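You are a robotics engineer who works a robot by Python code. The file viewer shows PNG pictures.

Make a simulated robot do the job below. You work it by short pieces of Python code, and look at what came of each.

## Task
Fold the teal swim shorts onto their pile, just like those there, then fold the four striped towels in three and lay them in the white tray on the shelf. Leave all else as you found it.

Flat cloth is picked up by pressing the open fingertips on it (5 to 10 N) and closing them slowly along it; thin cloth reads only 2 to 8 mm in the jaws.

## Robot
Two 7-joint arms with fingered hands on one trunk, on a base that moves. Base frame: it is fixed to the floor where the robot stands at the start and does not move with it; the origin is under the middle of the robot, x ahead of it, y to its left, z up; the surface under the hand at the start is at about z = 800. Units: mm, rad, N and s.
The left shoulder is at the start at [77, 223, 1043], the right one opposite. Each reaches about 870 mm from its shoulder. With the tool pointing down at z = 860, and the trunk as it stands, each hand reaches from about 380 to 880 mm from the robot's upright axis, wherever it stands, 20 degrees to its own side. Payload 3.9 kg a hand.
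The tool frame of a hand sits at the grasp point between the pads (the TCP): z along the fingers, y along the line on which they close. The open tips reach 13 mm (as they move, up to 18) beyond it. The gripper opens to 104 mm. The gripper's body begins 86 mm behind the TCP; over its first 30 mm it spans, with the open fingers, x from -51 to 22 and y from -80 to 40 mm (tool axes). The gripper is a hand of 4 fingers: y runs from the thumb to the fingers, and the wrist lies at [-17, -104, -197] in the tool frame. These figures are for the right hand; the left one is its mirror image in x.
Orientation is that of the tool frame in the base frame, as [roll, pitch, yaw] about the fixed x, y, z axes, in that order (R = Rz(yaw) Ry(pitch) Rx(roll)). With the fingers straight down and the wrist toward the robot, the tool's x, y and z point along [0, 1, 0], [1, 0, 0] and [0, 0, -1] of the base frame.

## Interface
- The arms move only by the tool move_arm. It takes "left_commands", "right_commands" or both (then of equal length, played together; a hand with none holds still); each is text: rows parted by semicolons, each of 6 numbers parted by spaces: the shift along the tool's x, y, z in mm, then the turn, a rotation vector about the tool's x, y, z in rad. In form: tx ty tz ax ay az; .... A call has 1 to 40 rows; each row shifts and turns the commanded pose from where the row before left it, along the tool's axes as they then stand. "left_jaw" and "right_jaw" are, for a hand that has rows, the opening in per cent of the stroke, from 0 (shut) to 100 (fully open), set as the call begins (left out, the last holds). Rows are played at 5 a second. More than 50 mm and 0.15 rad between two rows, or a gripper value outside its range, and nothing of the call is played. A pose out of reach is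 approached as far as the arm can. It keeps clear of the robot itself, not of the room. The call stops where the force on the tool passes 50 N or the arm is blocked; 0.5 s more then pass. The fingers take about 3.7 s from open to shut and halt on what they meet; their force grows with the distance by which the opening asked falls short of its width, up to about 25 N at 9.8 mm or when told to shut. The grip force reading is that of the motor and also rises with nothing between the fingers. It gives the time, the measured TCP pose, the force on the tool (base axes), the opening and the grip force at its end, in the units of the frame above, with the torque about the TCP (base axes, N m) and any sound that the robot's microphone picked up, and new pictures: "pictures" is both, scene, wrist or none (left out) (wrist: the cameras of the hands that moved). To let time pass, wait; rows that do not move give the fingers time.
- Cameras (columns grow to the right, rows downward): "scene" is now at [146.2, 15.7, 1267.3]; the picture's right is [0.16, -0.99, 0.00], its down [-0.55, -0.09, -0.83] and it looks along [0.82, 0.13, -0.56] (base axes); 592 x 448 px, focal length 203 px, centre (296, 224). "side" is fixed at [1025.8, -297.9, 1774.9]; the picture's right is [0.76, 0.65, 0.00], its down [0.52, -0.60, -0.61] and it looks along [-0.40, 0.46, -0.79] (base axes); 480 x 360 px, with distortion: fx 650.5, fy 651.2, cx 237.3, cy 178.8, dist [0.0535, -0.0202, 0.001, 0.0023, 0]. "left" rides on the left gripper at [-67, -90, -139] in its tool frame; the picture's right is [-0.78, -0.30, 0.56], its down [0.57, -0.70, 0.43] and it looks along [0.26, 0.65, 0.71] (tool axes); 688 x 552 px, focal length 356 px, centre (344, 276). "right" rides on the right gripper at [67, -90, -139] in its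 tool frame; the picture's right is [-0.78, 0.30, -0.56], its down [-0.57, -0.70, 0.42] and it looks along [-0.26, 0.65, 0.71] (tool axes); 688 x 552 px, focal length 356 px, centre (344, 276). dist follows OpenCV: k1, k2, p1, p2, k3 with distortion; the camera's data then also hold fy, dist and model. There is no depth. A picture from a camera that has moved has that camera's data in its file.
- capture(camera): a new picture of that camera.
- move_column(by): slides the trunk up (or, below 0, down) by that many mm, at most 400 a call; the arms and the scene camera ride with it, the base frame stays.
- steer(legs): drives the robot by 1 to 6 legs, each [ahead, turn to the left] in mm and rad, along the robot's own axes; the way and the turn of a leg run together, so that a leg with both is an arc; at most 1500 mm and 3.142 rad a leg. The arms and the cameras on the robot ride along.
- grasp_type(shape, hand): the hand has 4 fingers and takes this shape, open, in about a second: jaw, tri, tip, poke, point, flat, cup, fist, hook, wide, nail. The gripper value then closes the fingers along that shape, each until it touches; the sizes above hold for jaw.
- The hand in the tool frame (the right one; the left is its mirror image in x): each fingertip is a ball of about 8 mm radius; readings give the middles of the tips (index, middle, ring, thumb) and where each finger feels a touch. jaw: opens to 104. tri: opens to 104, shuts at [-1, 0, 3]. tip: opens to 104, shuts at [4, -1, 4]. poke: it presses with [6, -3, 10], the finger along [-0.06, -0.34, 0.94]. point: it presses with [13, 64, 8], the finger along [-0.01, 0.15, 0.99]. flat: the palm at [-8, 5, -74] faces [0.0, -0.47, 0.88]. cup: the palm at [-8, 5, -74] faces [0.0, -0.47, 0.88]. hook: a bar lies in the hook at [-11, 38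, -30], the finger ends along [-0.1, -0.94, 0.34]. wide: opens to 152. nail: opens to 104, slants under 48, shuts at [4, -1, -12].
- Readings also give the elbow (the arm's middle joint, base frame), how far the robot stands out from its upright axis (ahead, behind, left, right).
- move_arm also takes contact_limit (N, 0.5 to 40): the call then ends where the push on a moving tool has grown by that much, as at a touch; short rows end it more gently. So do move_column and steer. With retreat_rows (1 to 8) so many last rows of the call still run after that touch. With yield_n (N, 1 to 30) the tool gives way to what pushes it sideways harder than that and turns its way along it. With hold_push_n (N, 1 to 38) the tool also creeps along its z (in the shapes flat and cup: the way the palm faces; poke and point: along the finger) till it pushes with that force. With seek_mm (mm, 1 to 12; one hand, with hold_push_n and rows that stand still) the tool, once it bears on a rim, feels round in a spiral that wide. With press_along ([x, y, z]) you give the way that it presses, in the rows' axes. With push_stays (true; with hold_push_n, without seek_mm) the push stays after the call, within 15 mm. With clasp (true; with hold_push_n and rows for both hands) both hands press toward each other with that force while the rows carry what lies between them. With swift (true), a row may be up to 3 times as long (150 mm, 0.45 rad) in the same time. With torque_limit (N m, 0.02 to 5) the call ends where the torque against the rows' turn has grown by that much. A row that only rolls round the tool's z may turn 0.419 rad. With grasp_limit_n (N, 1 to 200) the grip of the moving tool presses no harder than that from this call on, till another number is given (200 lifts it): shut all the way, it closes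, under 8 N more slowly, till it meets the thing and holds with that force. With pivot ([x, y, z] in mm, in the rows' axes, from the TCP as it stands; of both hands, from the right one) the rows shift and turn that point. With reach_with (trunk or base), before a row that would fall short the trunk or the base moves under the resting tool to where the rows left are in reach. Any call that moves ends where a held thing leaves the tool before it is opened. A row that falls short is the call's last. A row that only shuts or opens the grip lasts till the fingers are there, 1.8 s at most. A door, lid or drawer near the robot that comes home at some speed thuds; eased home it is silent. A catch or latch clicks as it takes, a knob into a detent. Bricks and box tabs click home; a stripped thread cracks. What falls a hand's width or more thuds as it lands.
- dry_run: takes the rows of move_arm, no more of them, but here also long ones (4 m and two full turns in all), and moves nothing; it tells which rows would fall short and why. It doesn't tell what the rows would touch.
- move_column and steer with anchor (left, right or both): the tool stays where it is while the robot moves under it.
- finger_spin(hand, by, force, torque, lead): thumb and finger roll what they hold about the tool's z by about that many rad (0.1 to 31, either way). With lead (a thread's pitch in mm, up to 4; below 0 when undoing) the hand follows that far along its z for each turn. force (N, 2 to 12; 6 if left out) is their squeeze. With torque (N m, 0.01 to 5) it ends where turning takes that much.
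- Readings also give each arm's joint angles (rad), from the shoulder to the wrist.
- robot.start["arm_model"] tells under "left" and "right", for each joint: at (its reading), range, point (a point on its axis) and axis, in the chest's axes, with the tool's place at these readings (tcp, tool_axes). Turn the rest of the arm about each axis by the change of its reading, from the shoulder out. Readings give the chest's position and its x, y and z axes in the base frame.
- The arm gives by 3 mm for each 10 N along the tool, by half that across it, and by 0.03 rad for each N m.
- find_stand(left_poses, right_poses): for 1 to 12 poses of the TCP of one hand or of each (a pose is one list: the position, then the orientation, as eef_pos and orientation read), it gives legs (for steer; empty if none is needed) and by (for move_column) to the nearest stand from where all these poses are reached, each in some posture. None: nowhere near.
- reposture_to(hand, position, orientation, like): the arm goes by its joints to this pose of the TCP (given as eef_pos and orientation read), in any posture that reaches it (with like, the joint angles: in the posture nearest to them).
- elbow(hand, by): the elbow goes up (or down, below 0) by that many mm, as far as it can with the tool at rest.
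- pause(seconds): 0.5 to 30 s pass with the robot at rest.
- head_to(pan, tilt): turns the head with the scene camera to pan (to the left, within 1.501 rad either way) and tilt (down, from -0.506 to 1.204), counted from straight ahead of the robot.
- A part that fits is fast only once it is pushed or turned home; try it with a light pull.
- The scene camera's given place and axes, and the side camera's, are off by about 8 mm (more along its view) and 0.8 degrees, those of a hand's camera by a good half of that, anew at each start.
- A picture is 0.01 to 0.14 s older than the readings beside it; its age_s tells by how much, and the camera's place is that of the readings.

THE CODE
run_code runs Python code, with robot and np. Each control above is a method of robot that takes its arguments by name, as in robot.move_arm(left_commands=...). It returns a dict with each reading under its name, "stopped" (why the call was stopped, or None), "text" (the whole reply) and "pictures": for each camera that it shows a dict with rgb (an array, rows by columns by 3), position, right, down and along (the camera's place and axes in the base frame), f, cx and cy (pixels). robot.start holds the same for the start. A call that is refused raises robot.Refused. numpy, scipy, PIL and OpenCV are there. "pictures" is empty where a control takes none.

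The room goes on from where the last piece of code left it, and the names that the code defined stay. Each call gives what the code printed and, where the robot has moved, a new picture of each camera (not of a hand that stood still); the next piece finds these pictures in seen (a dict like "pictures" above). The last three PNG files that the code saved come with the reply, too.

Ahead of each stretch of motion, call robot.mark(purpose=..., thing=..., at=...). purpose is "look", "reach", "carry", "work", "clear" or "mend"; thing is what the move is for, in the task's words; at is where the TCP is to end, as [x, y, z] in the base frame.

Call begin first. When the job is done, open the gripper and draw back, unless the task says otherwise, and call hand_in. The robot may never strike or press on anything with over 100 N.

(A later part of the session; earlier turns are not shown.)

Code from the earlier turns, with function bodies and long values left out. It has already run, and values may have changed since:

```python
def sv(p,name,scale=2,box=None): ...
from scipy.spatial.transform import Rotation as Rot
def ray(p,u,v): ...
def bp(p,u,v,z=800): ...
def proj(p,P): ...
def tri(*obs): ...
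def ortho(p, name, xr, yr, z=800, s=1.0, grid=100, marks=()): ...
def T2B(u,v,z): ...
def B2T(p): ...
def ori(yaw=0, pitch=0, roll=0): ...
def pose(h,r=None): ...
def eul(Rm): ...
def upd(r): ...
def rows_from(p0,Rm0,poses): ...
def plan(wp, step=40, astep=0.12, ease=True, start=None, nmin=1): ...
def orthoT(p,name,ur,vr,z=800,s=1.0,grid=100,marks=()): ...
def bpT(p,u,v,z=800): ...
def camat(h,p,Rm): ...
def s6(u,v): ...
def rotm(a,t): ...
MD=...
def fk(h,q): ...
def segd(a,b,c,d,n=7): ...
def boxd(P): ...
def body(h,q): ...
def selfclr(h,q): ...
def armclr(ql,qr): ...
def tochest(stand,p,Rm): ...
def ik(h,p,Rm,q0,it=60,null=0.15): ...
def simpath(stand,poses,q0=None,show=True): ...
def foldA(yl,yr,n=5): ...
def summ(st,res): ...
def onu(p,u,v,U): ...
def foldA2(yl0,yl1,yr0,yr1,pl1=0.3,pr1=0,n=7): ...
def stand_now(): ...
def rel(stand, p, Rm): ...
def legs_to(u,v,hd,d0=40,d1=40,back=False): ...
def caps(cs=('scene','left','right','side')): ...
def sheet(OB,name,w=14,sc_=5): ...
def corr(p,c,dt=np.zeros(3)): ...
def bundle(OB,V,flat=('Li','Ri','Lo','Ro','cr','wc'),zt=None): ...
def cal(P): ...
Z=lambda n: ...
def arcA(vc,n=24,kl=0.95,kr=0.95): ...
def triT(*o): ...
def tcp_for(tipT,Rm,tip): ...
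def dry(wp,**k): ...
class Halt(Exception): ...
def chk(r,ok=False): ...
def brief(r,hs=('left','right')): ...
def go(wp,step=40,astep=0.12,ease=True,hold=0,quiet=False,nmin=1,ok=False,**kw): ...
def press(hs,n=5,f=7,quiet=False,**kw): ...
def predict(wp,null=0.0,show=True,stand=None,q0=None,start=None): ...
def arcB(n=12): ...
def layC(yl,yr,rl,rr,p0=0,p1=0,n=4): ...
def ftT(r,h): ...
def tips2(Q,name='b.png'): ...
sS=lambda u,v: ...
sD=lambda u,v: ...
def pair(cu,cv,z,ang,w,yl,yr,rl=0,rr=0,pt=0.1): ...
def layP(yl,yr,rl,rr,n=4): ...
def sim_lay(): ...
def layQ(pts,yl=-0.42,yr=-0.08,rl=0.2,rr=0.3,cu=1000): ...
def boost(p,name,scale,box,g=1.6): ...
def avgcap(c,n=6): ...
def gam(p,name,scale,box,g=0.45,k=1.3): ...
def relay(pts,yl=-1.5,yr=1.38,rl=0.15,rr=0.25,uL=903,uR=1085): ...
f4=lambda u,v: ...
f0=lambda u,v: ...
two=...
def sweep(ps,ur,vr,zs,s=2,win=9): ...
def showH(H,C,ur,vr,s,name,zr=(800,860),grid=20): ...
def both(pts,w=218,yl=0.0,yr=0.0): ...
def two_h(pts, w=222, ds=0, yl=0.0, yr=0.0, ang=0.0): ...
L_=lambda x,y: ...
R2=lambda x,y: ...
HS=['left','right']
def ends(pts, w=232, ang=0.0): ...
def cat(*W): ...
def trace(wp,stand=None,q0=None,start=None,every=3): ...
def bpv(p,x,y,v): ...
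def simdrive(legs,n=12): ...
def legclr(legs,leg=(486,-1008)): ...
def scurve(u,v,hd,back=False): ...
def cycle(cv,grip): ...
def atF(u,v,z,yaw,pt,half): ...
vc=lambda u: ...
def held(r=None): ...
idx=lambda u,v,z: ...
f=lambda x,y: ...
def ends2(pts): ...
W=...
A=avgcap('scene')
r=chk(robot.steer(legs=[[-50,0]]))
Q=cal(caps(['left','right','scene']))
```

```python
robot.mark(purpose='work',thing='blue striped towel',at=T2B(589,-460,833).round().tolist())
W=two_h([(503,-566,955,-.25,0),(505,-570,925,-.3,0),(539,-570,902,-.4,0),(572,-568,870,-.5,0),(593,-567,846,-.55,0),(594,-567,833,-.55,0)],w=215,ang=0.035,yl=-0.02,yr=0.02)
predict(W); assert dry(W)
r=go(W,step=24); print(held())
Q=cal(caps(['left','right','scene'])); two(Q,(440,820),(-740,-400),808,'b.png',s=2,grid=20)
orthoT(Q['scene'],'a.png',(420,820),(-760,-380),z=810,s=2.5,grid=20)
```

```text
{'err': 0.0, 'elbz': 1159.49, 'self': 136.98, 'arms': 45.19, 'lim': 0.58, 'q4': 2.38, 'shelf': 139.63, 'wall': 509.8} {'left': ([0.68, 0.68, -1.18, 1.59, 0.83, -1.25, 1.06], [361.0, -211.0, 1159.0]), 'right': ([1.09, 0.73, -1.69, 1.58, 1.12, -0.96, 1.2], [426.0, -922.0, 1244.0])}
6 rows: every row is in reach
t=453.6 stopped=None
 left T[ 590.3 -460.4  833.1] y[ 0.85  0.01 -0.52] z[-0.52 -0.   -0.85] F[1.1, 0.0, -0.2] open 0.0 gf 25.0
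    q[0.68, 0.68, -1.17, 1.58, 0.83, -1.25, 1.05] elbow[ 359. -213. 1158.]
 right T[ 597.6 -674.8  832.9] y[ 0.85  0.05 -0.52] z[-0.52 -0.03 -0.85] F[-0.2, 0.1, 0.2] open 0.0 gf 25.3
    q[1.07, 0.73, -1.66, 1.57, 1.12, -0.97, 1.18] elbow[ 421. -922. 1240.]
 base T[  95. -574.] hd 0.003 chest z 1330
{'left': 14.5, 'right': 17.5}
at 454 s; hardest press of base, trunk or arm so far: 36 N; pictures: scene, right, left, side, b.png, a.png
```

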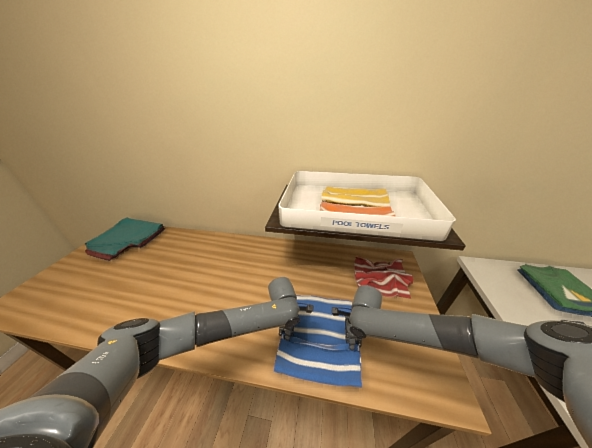

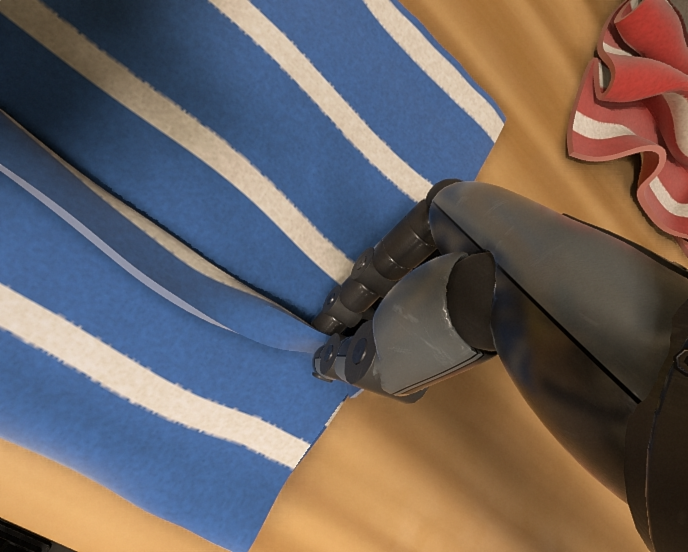

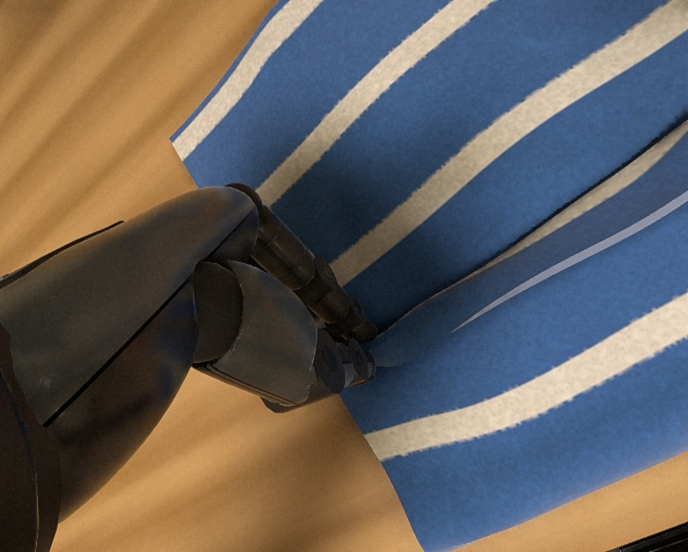

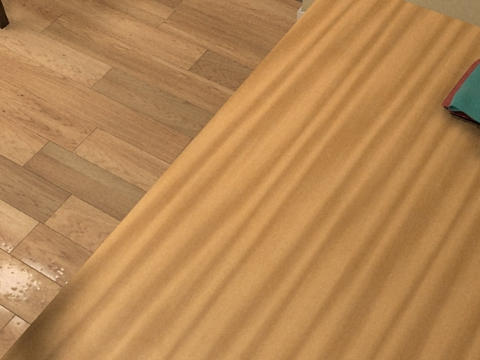

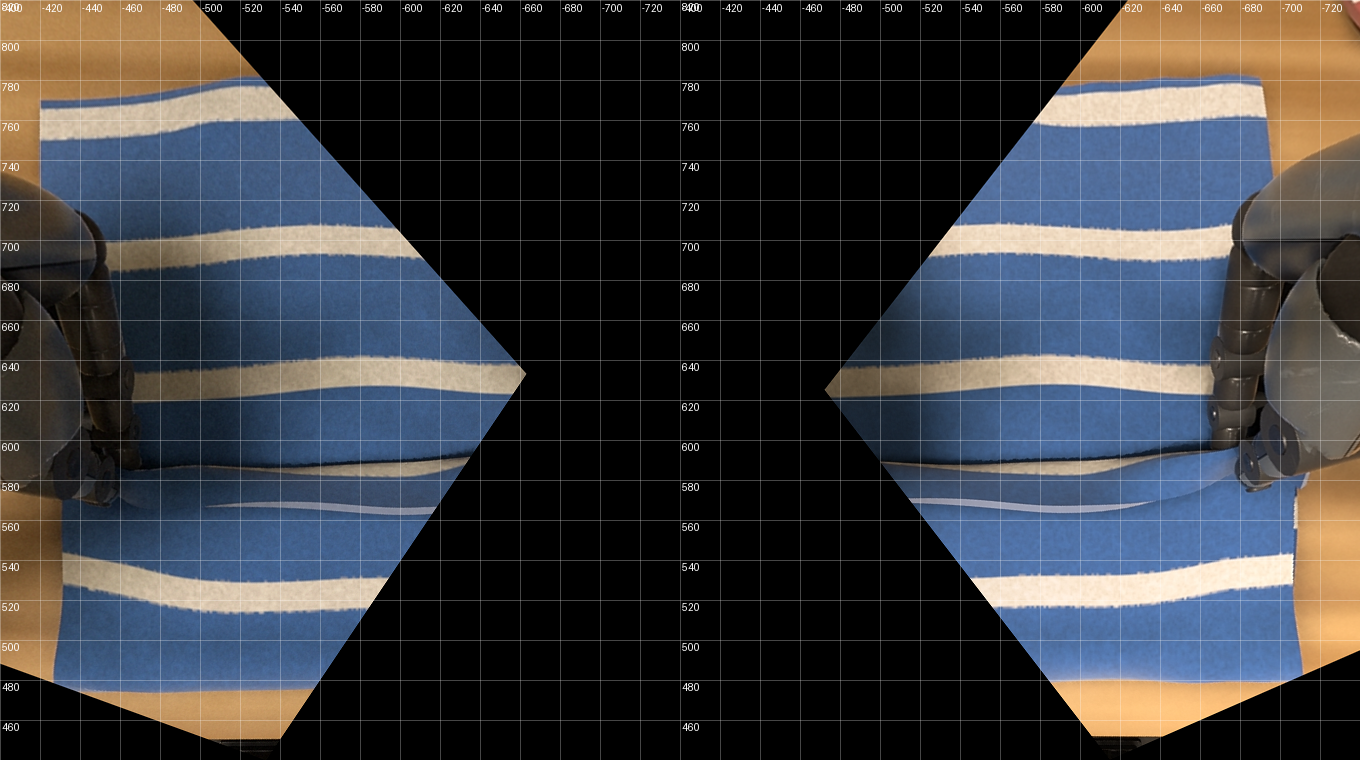

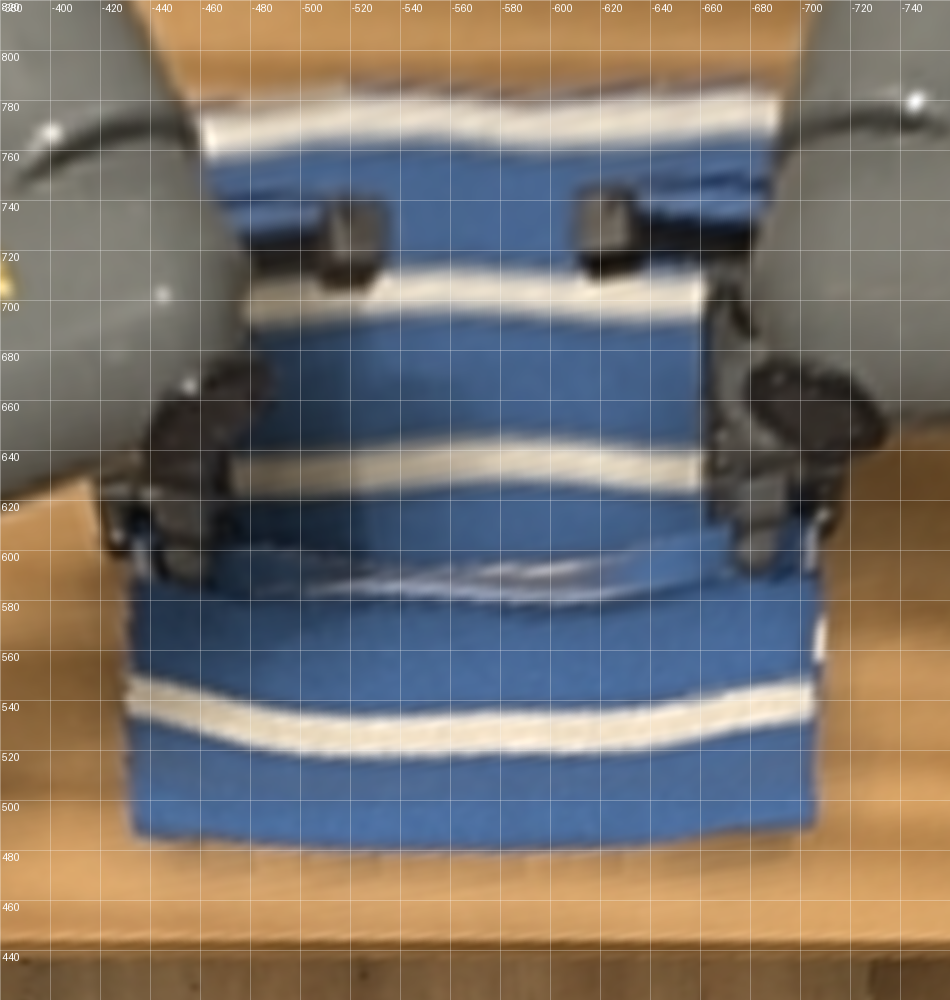

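```python
robot.mark(purpose='reach',thing='blue striped towel',at=T2B(760,-447,822).round().tolist())
r=go(two_h([(600,-567,834,-.55,0)],w=215,ang=0.035,yl=-0.02,yr=0.02),hold=3,ease=False,left_jaw=22,right_jaw=22,ok=True,quiet=True)
W=two_h([(636,-565,841,-.52,0),(702,-560,858,-.3,0),(763,-556,838,-.06,0)],w=217,ang=0.04)
predict(W); assert dry(W)
r=go(W,step=26,left_jaw=35,right_jaw=35)
Q=cal(caps(['left','right','scene'])); two(Q,(680,820),(-740,-390),804,'b.png',s=2.3,grid=10)
orthoT(Q['scene'],'a.png',(420,820),(-760,-380),z=810,s=2.5,grid=20)
```

```text
{'err': 0.0, 'elbz': 1157.12, 'self': 115.92, 'arms': 46.21, 'lim': 0.76, 'q4': 1.51, 'shelf': 80.71, 'wall': 372.66} {'left': ([0.77, 0.52, -1.2, 1.17, 0.43, -0.84, 1.16], [387.0, -258.0, 1157.0]), 'right': ([1.06, 0.53, -1.67, 1.12, 0.64, -0.67, 1.4], [434.0, -870.0, 1215.0])}
6 rows: every row is in reach
t=457.4 stopped=None
 left T[ 758.5 -448.2  838.9] y[ 1.    0.04 -0.06] z[-0.06 -0.   -1.  ] F[0.7, -0.1, 0.2] open 36.0 gf 0.1
    q[0.78, 0.52, -1.2, 1.16, 0.44, -0.84, 1.16] elbow[ 386. -258. 1158.]
 right T[ 766.6 -663.5  838.8] y[ 1.    0.04 -0.06] z[-0.06  0.   -1.  ] F[-0.2, 0.2, 0.0] open 35.7 gf 0.0
    q[1.06, 0.52, -1.66, 1.12, 0.65, -0.66, 1.39] elbow[ 430. -870. 1213.]
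 base T[  95. -574.] hd 0.003 chest z 1330
at 457 s; hardest press of base, trunk or arm so far: 36 N; pictures: scene, right, left, side, b.png, a.png
```

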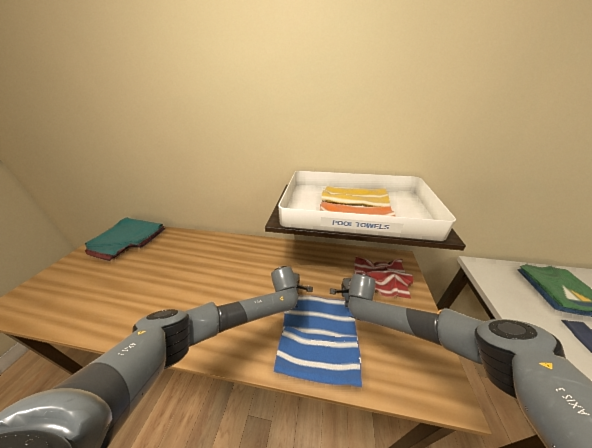

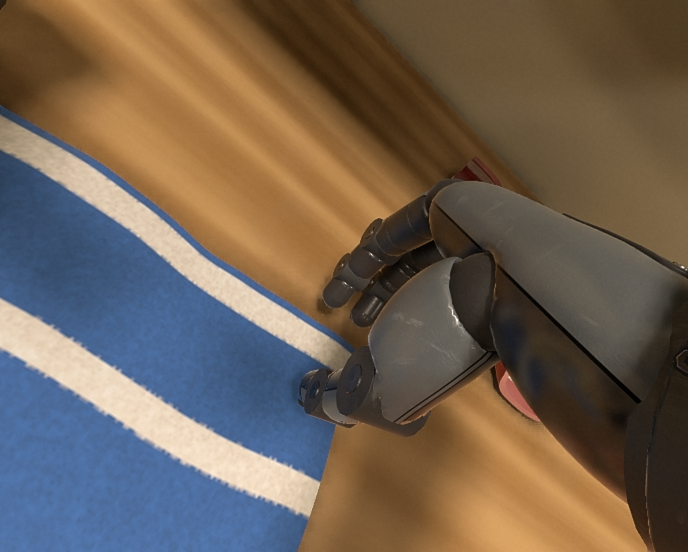

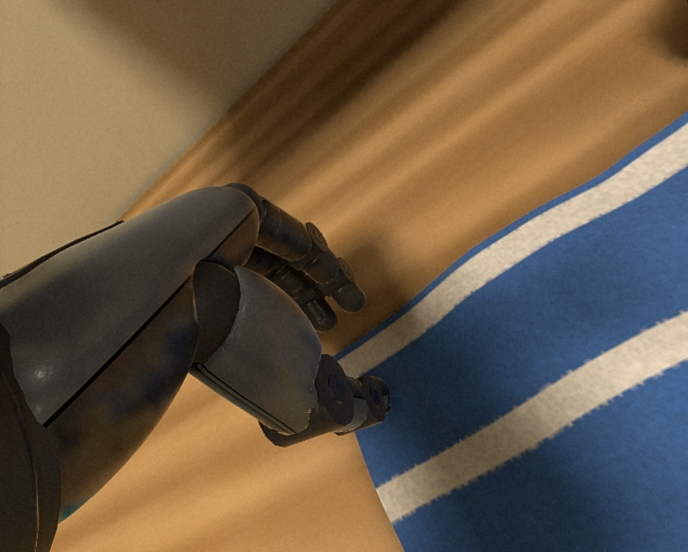

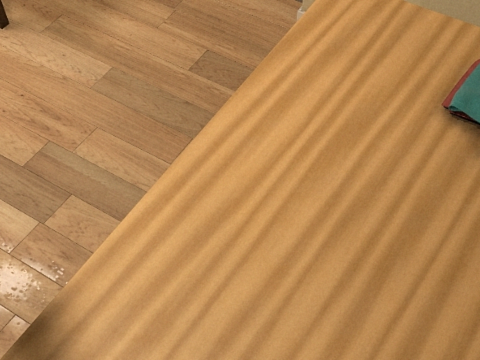

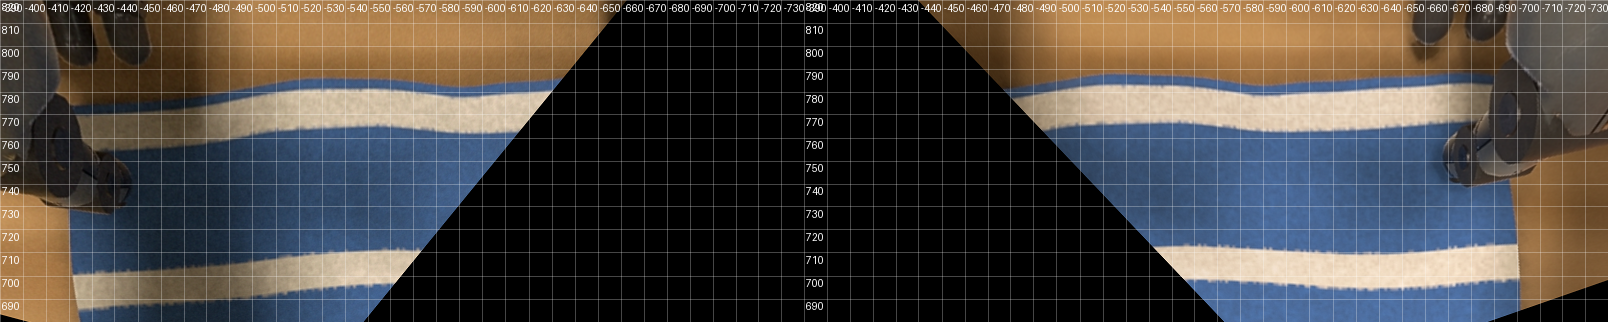

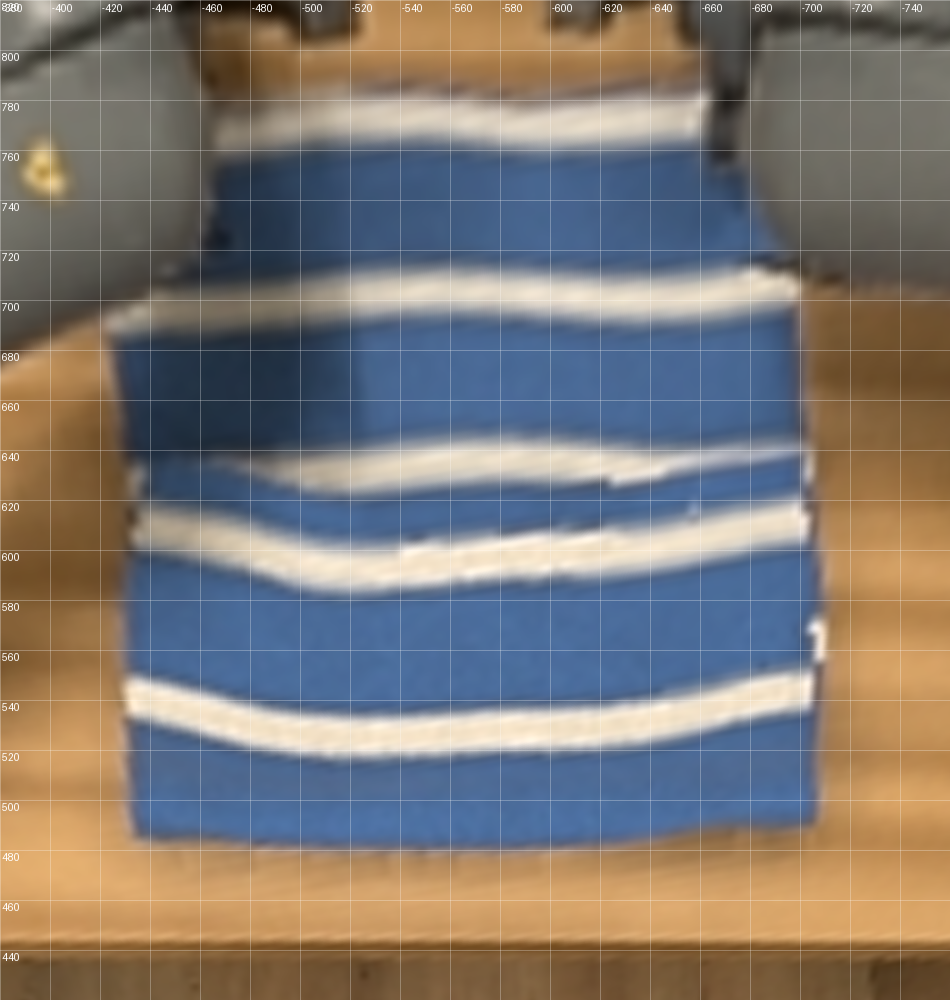

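```python
W={'left':[(T2B(757.5,-448,822),ori(0.04,-0.06))],'right':[(T2B(770,-664,822),ori(0.04,-0.06))]}
r=go(W,step=12,quiet=True)
r=press(HS,5,7)
r=press(HS,8,7,left_jaw=0,right_jaw=0); print(held())
Q=cal(caps(['left','right'])); tips2(Q,'b.png')
```

```text
t=459.6 stopped=None
 left T[ 757.6 -447.3  815.5] y[ 1.    0.05 -0.05] z[-0.05 -0.01 -1.  ] F[0.9, 1.1, 5.9] open 36.5 gf 0.1
    q[0.76, 0.47, -1.21, 1.06, 0.4, -0.78, 1.18] elbow[ 384. -273. 1149.]
 right T[ 770.  -663.8  815.5] y[ 1.    0.04 -0.05] z[-0.05 -0.   -1.  ] F[0.0, -0.1, 6.4] open 37.0 gf 0.1
    q[1.02, 0.44, -1.67, 0.98, 0.63, -0.61, 1.37] elbow[ 427. -851. 1196.]
 base T[  95. -574.] hd 0.005 chest z 1330
   left_mean force : [1.13, 0.92, 3.06]
   left_touch : [[-14.0, 26.0, 13.7], None, None, None]
   right_mean force : [0.07, 0.06, 3.01]
   right_touch : [[13.4, 27.1, 13.0], [-10.0, 24.0, 12.7], None, None]
t=463.6 stopped=None
 left T[ 756.6 -449.4  814.9] y[ 1.    0.04 -0.06] z[-0.06 -0.   -1.  ] F[-0.3, -1.3, 7.6] open 0.0 gf 24.7
    q[0.76, 0.46, -1.21, 1.05, 0.41, -0.78, 1.17] elbow[ 384. -274. 1148.]
 right T[ 768.9 -664.1  815. ] y[ 1.    0.04 -0.06] z[-0.06 -0.01 -1.  ] F[-0.3, 0.3, 6.2] open 0.0 gf 25.2
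    q[1.02, 0.44, -1.66, 0.98, 0.65, -0.61, 1.36] elbow[ 426. -850. 1196.]
 base T[  95. -574.] hd 0.003 chest z 1330
   left_mean force : [-0.5, -0.84, 6.81]
   left_touch : [None, [11.0, -0.4, 13.0], None, None]
   right_mean force : [-0.74, -0.03, 6.91]
{'left': 17.1, 'right': 16.8}
at 464 s; hardest press of base, trunk or arm so far: 36 N; pictures: scene, right, left, side, b.png
```

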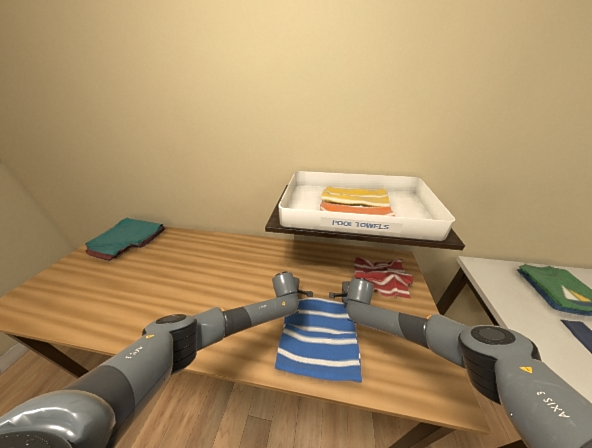

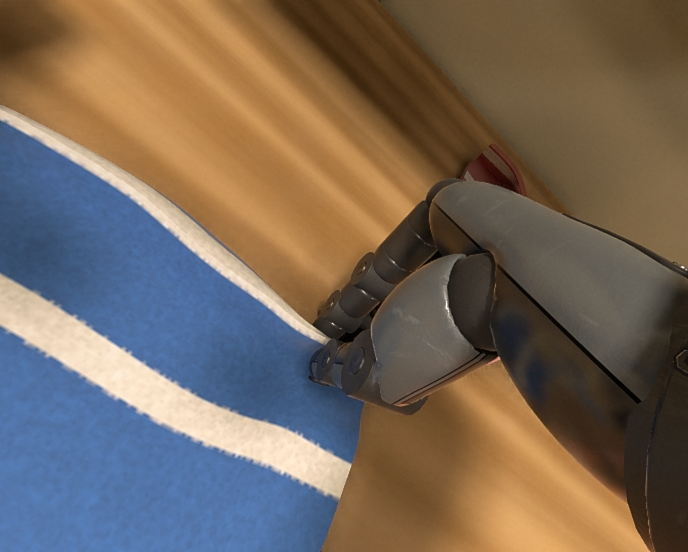

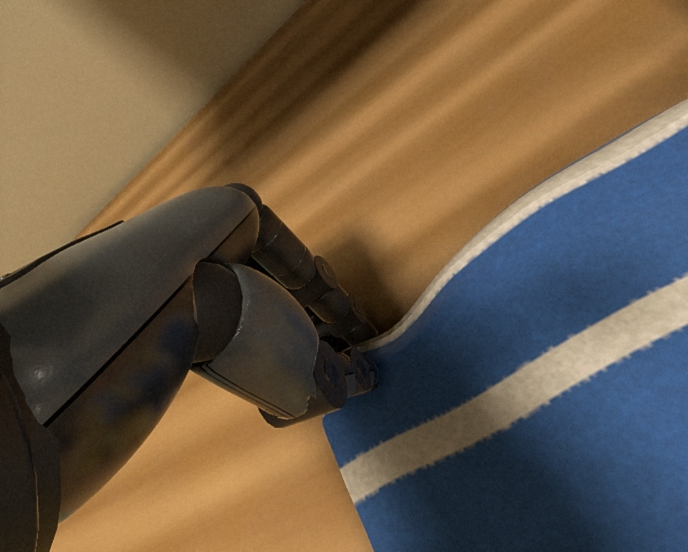

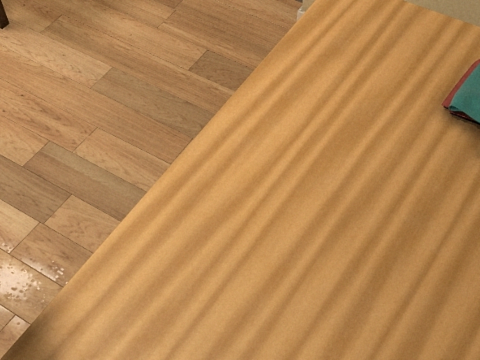

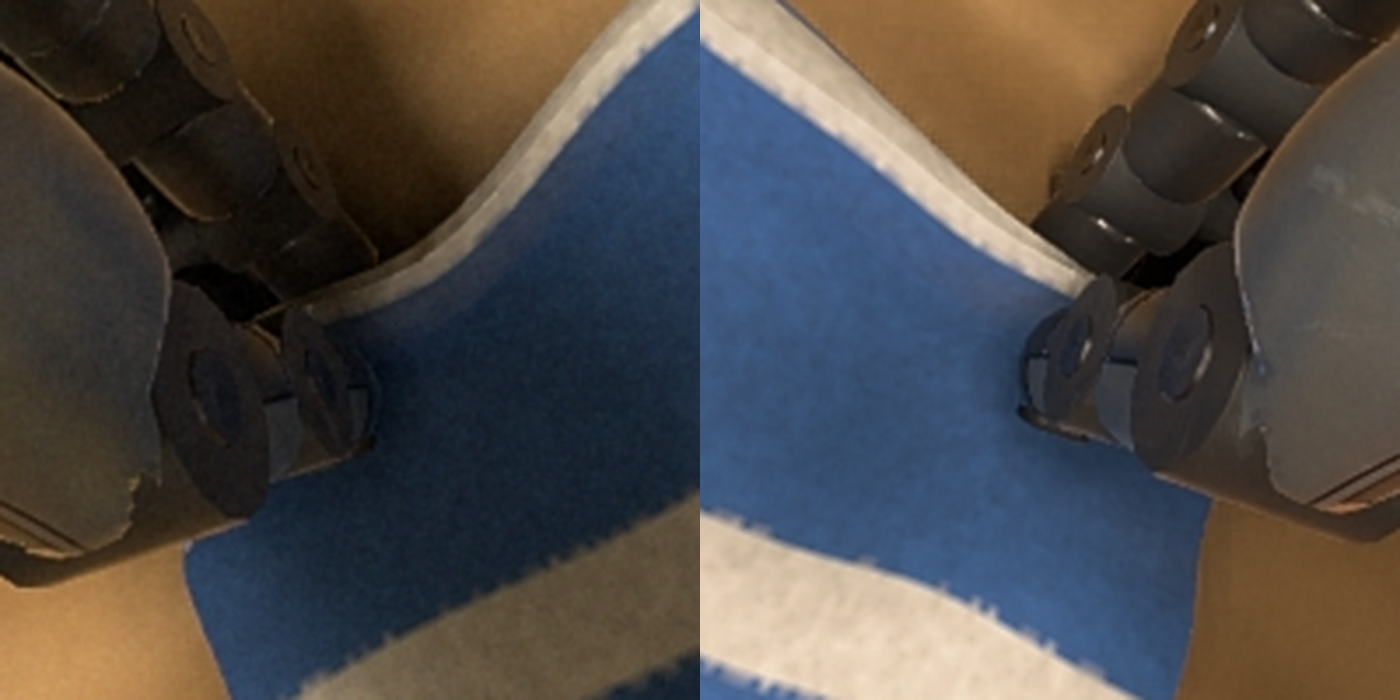

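```python
A=avgcap('scene'); orthoT(A,'a.png',(420,820),(-760,-380),z=810,s=2.5,grid=20)
```

```text
at 464 s; hardest press of base, trunk or arm so far: 36 N; pictures: a.png
```

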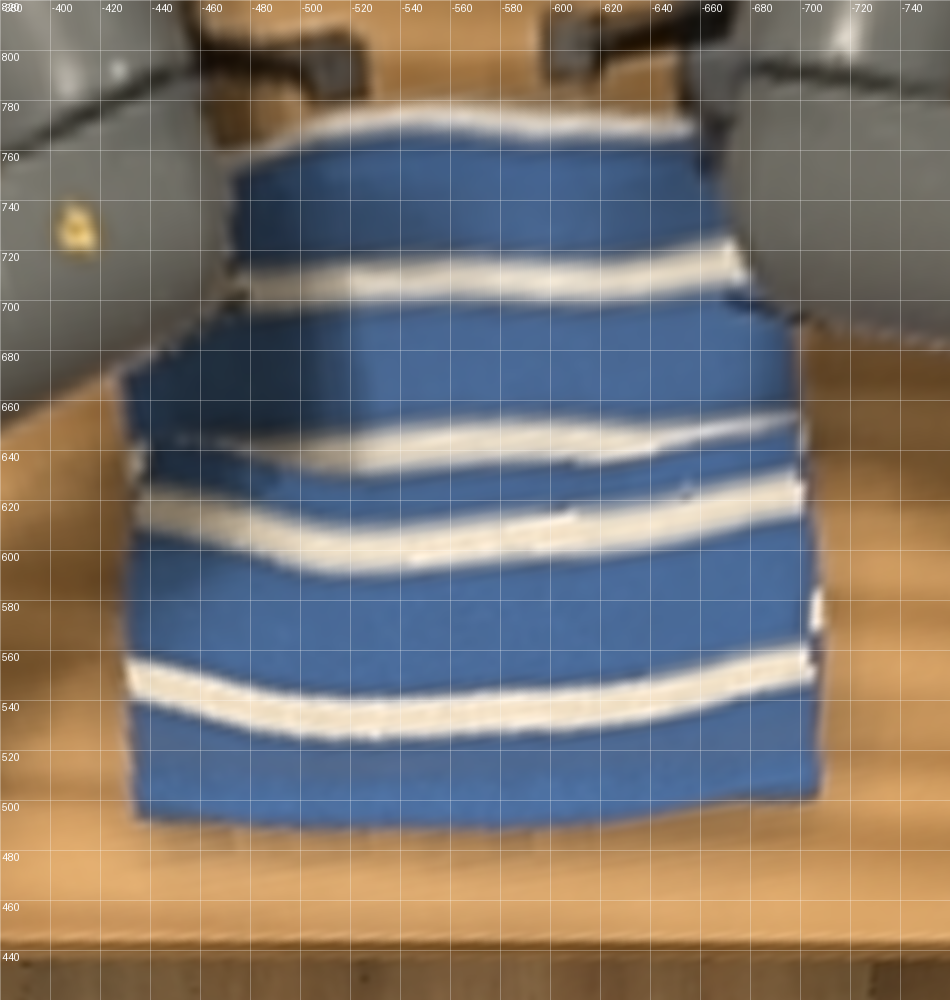

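```python
robot.mark(purpose='work',thing='blue striped towel',at=T2B(532,-460,844).round().tolist())
W=two_h([(761,-557,843,-.05,0),(723,-559,895,.05,0),(650,-563,924,.2,0),(584,-566,906,.35,0),(548,-567,870,.5,0),(536,-567,845,.55,0)],w=214,ang=0.035)
predict(W); assert dry(W)
r=go(W,step=26); print(held())
Q=cal(caps(['left','right','scene'])); two(Q,(440,720),(-740,-400),812,'b.png',s=2.2,grid=20)
orthoT(Q['scene'],'a.png',(420,720),(-760,-380),z=812,s=2.5,grid=20)
```

```text
{'err': 0.0, 'elbz': 1110.53, 'self': 115.01, 'arms': 43.62, 'lim': 0.71, 'q4': 1.98, 'shelf': 92.23, 'wall': 373.51} {'left': ([0.16, 0.79, -1.34, 1.73, -1.01, -1.13, 2.03], [218.0, -168.0, 1111.0]), 'right': ([0.57, 0.83, -1.78, 1.74, -0.8, -1.3, 2.23], [315.0, -978.0, 1154.0])}
9 rows: every row is in reach
t=467.0 stopped=None
 left T[ 531.9 -459.   840. ] y[0.85 0.03 0.52] z[ 0.52  0.02 -0.86] F[0.0, 0.3, 0.6] open 0.0 gf 25.0
    q[0.16, 0.78, -1.32, 1.71, -1.01, -1.11, 2.04] elbow[ 215. -170. 1110.]
 right T[ 539.9 -673.2  840.9] y[0.85 0.02 0.52] z[ 0.52  0.02 -0.85] F[-0.2, 0.3, 0.3] open 0.0 gf 24.9
    q[0.56, 0.82, -1.77, 1.72, -0.81, -1.28, 2.24] elbow[ 311. -976. 1151.]
 base T[  95. -574.] hd 0.003 chest z 1331
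{'left': 16.4, 'right': 16.8}
at 467 s; hardest press of base, trunk or arm so far: 36 N; pictures: scene, right, left, side, b.png, a.png
```

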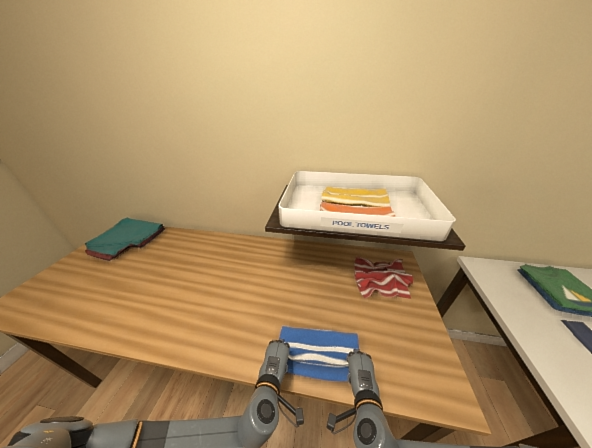

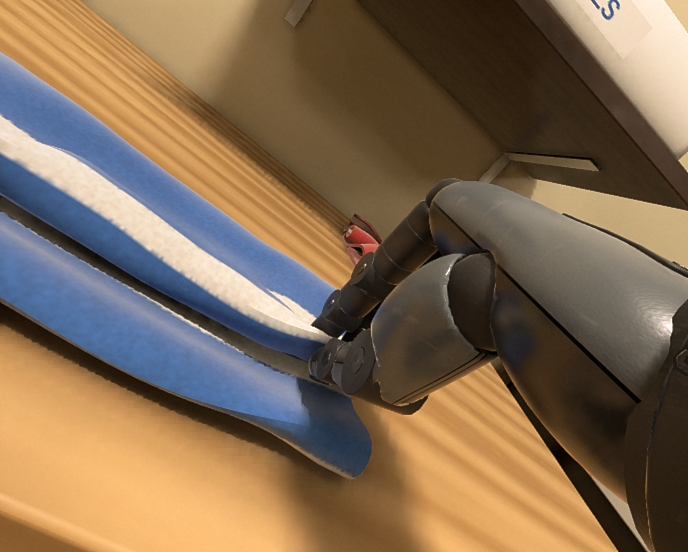

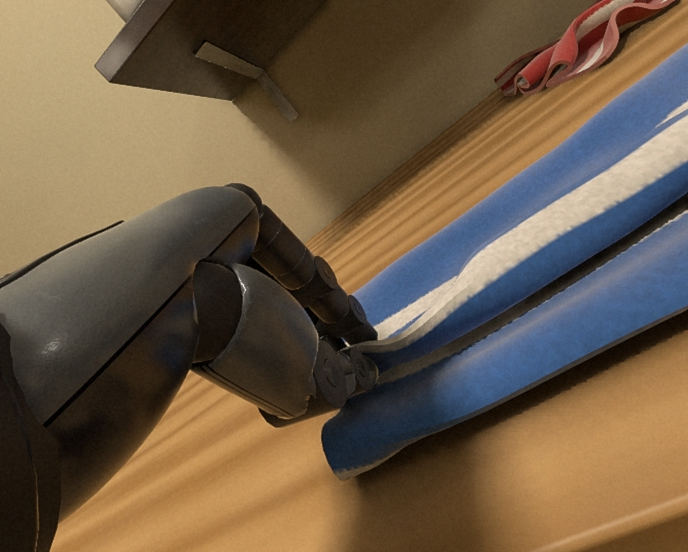

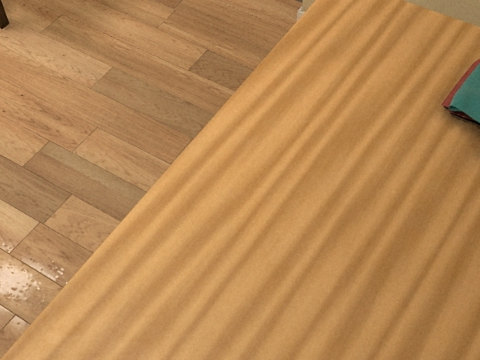

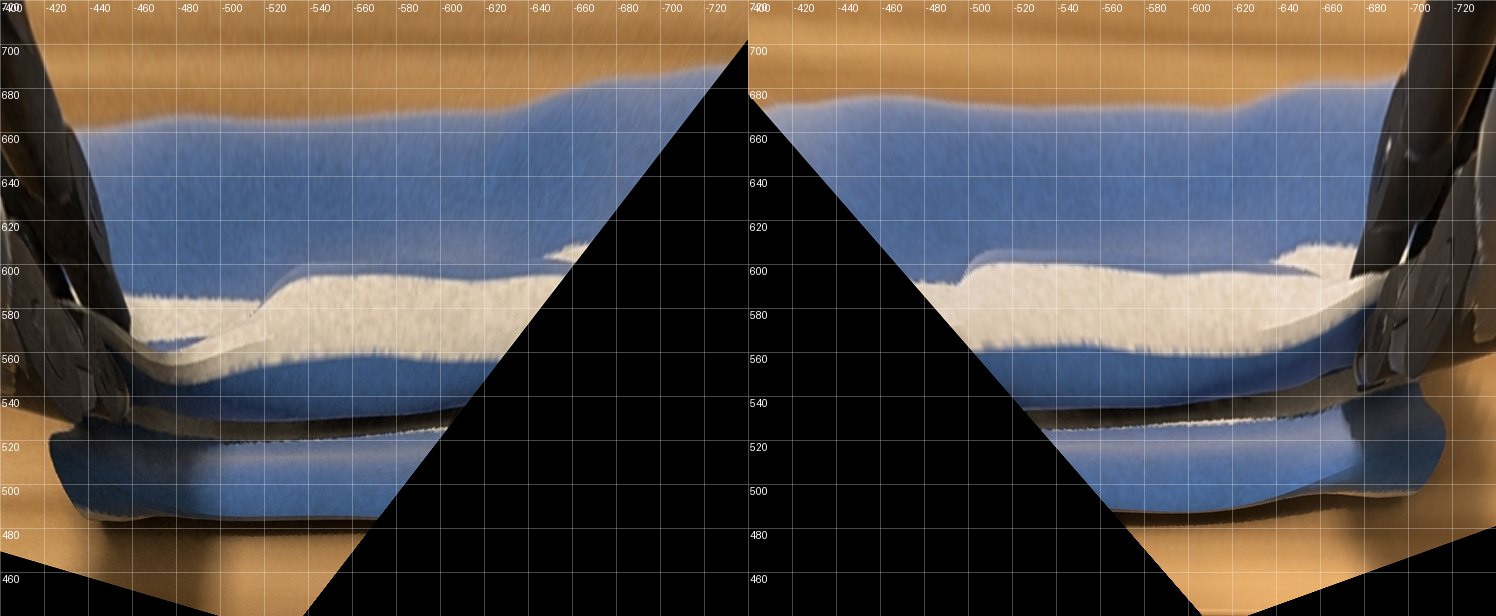

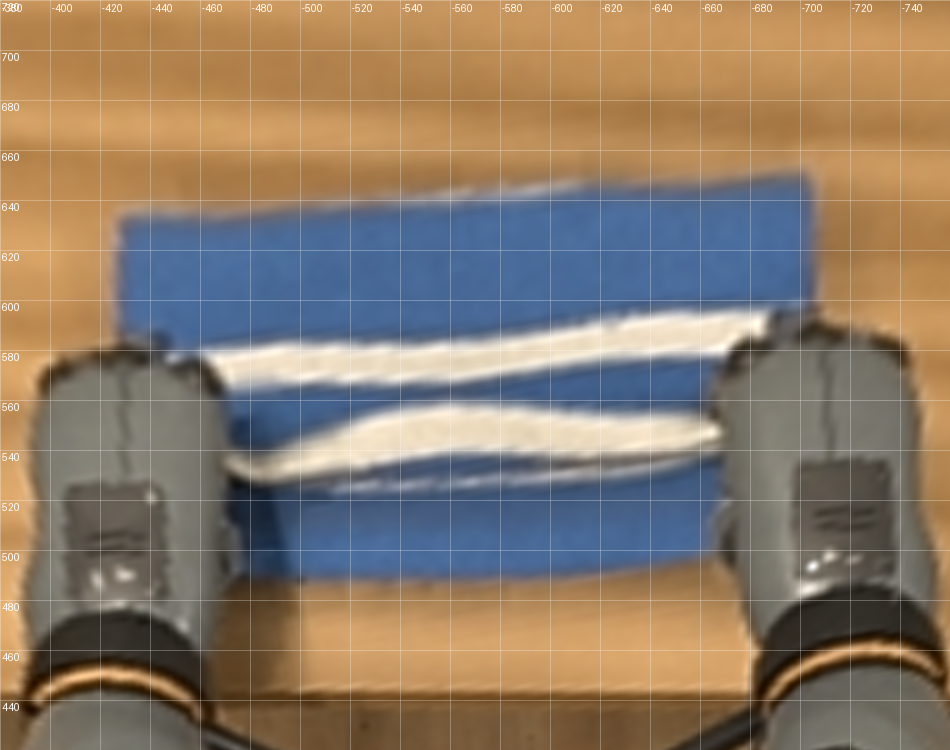

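```python
robot.mark(purpose='clear',thing='blue striped towel',at=T2B(502,-460,852).round().tolist())
W=two_h([(533,-567,845,.55,0),(522,-567,849,.5,0),(507,-567,853,.4,0)],w=214,ang=0.04)
predict(W); assert dry(W)
r=go(W,step=5,ease=False,hold=2,left_jaw=45,right_jaw=45,ok=True)
Q=cal(caps(['left','right','scene'])); two(Q,(440,720),(-740,-400),815,'b.png',s=2.2,grid=20)
orthoT(avgcap('scene'),'a.png',(420,720),(-760,-380),z=815,s=2.5,grid=20)
```

```text
{'err': 0.0, 'elbz': 1112.32, 'self': 145.05, 'arms': 43.99, 'lim': 0.72, 'q4': 1.91, 'shelf': 338.19, 'wall': 611.23} {'left': ([0.11, 0.84, -1.31, 1.89, -0.84, -1.14, 1.87], [204.0, -156.0, 1119.0]), 'right': ([0.56, 0.9, -1.77, 1.91, -0.67, -1.27, 2.12], [309.0, -994.0, 1167.0])}
2 rows: every row is in reach
t=468.8 stopped=None
 left T[ 503.4 -459.3  853.3] y[0.92 0.03 0.39] z[ 0.39  0.02 -0.92] F[0.3, 0.4, 0.2] open 45.6 gf 0.2
    q[0.11, 0.84, -1.3, 1.89, -0.84, -1.13, 1.87] elbow[ 202. -156. 1118.]
 right T[ 511.8 -674.7  852.4] y[0.92 0.04 0.39] z[ 0.39  0.01 -0.92] F[-0.2, 0.3, 0.0] open 47.0 gf 0.0
    q[0.56, 0.9, -1.76, 1.9, -0.67, -1.26, 2.11] elbow[ 305. -994. 1166.]
 base T[  95. -574.] hd 0.003 chest z 1331
   left_mean force : [-0.03, 0.38, 0.21]
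   right_mean force : [-0.17, 0.26, 0.17]
at 469 s; hardest press of base, trunk or arm so far: 36 N; pictures: scene, right, left, side, b.png, a.png
```

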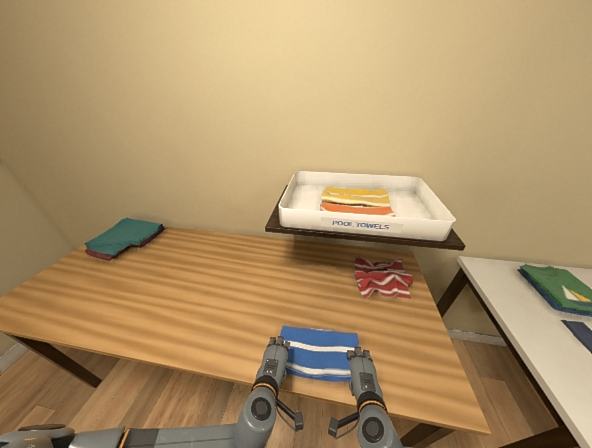

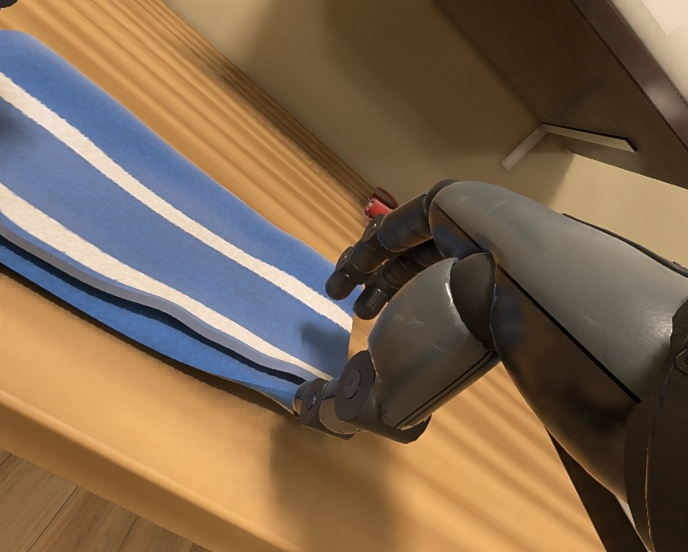

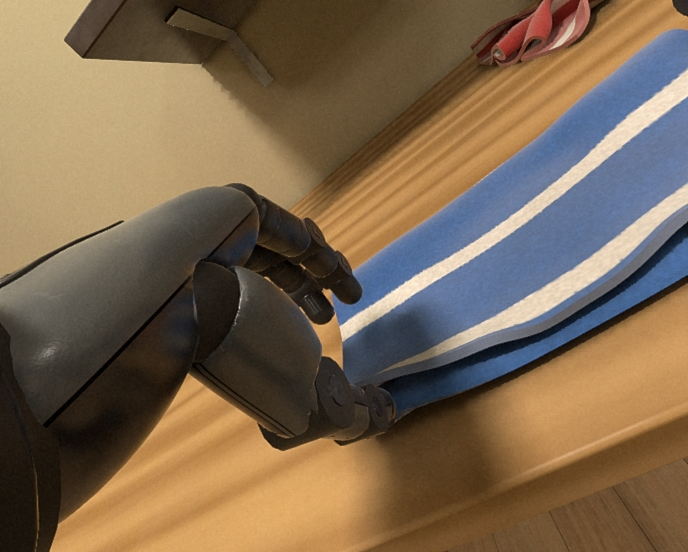

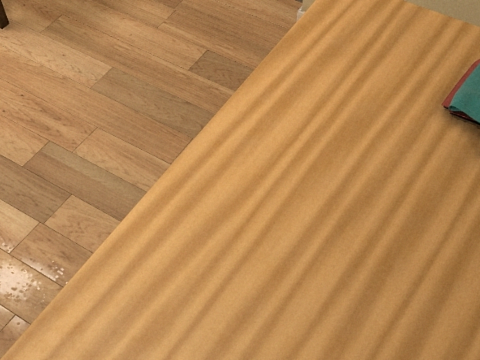

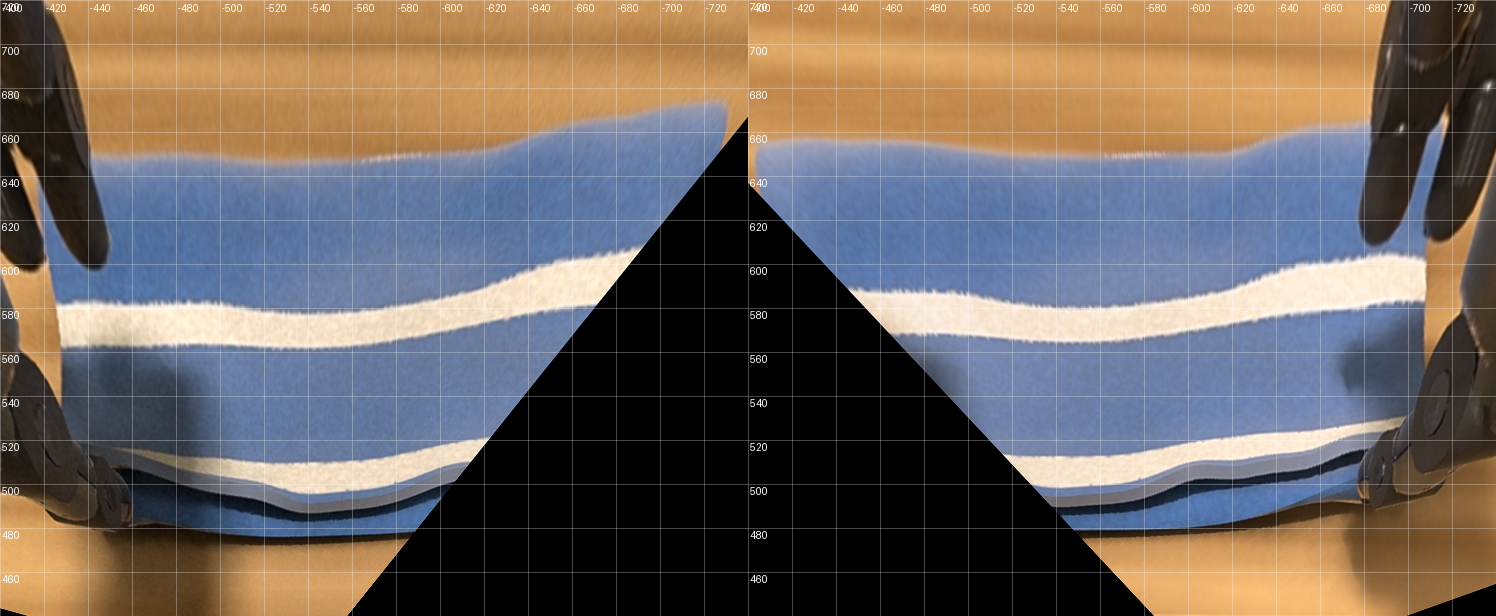

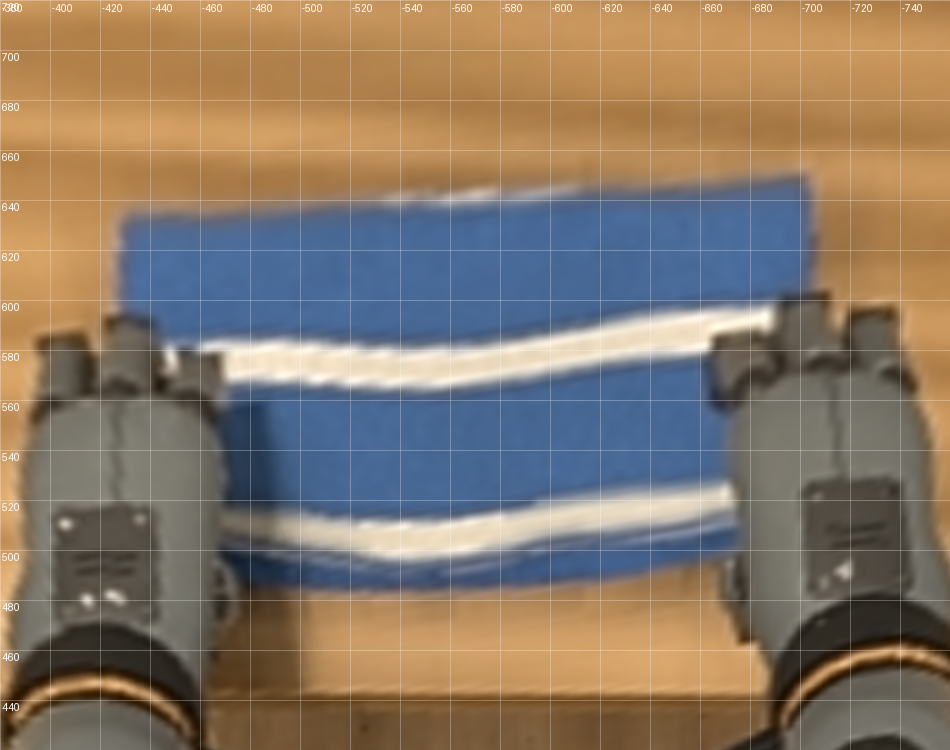

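```python
cv=-570
Wc=two_h([(515,cv,825,.27,0),(570,cv,900,.27,0),(630,cv,1000,.3,0),(680,cv,1200,.38,0),(715,cv,1385,.45,0)],w=205)
w_,q_=predict(Wc)
st=(400,-668,0,1330)
s0={h:two_h([(1020,-664,1385,.45,0)],w=205)[h][0] for h in HS}
Wt=two_h([(1110,-668,1345,.5,0),(1115,-668,1305,.5,0),(1090,-668,1270,.48,0),(1050,-668,1230,.45,0),(1020,-668,1200,.4,0),(985,-668,1205,.4,0),(975,-668,1290,.35,0)],w=205)
predict(Wt,stand=st,q0=q_,start=s0)
# clearance of links from the tray's front wall
def trayclr(wp,stand,q0,start):
    pl=plan(wp,step=20,astep=0.06,ease=False,start=start); q=dict(q0); u,v,hd,z=stand; Rc=Rot.from_euler('z',hd).as_matrix(); m=[1e9]*5
    lo=np.array([806,-948,1140]);hi=np.array([816,-388,1222]); t=np.linspace(0,1,12)[:,None]
    for i in range(len(pl['left'])):
        for h in pl:
            q[h],e=ik(h,*tochest(stand,*pl[h][i]),q[h],it=25,null=0.0)
            for k,(a,b,r_) in enumerate(body(h,q[h])):
                Pp=(Rc@a+[u,v,z])+(Rc@(b-a))*t; m[k]=min(m[k],np.linalg.norm(np.maximum(np.maximum(lo-Pp,Pp-hi),0),axis=1).min()-r_)
    return np.round(m)
print(trayclr(Wt,st,q_,s0))
for h in HS: print(MD[h]['rg'].round(2).tolist())
```

```text
{'err': 0.0, 'elbz': 1113.72, 'self': 144.82, 'arms': 33.62, 'lim': 0.38, 'q4': 2.3, 'shelf': 86.89, 'wall': 425.0} {'left': ([1.15, 0.88, -0.63, 2.08, 0.59, -1.62, 1.06], [422.0, -192.0, 1310.0]), 'right': ([1.48, 1.19, -1.03, 2.13, 0.82, -1.39, 1.32], [390.0, -990.0, 1408.0])}
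{'err': 0.0, 'elbz': 1223.06, 'self': 151.31, 'arms': 35.0, 'lim': 0.34, 'q4': 2.34, 'shelf': 17.2, 'wall': 25.1} {'left': ([0.94, 0.91, -0.67, 2.27, 0.52, -1.66, 1.15], [701.0, -267.0, 1261.0]), 'right': ([1.32, 1.25, -1.08, 2.32, 0.74, -1.41, 1.44], [677.0, -1107.0, 1377.0])}
[70. 22. 63. 94. 65.]
[[-1.15, 2.97], [-0.4, 2.57], [-2.57, 2.57], [0.03, 2.51], [-2.86, 2.86], [-2.01, 2.01], [-3.0, 3.0]]
[[-1.15, 2.97], [-0.4, 2.57], [-2.57, 2.57], [0.03, 2.51], [-2.86, 2.86], [-2.01, 2.01], [-3.0, 3.0]]
at 469 s; hardest press of base, trunk or arm so far: 36 N; pictures: none, as the robot has not moved
```

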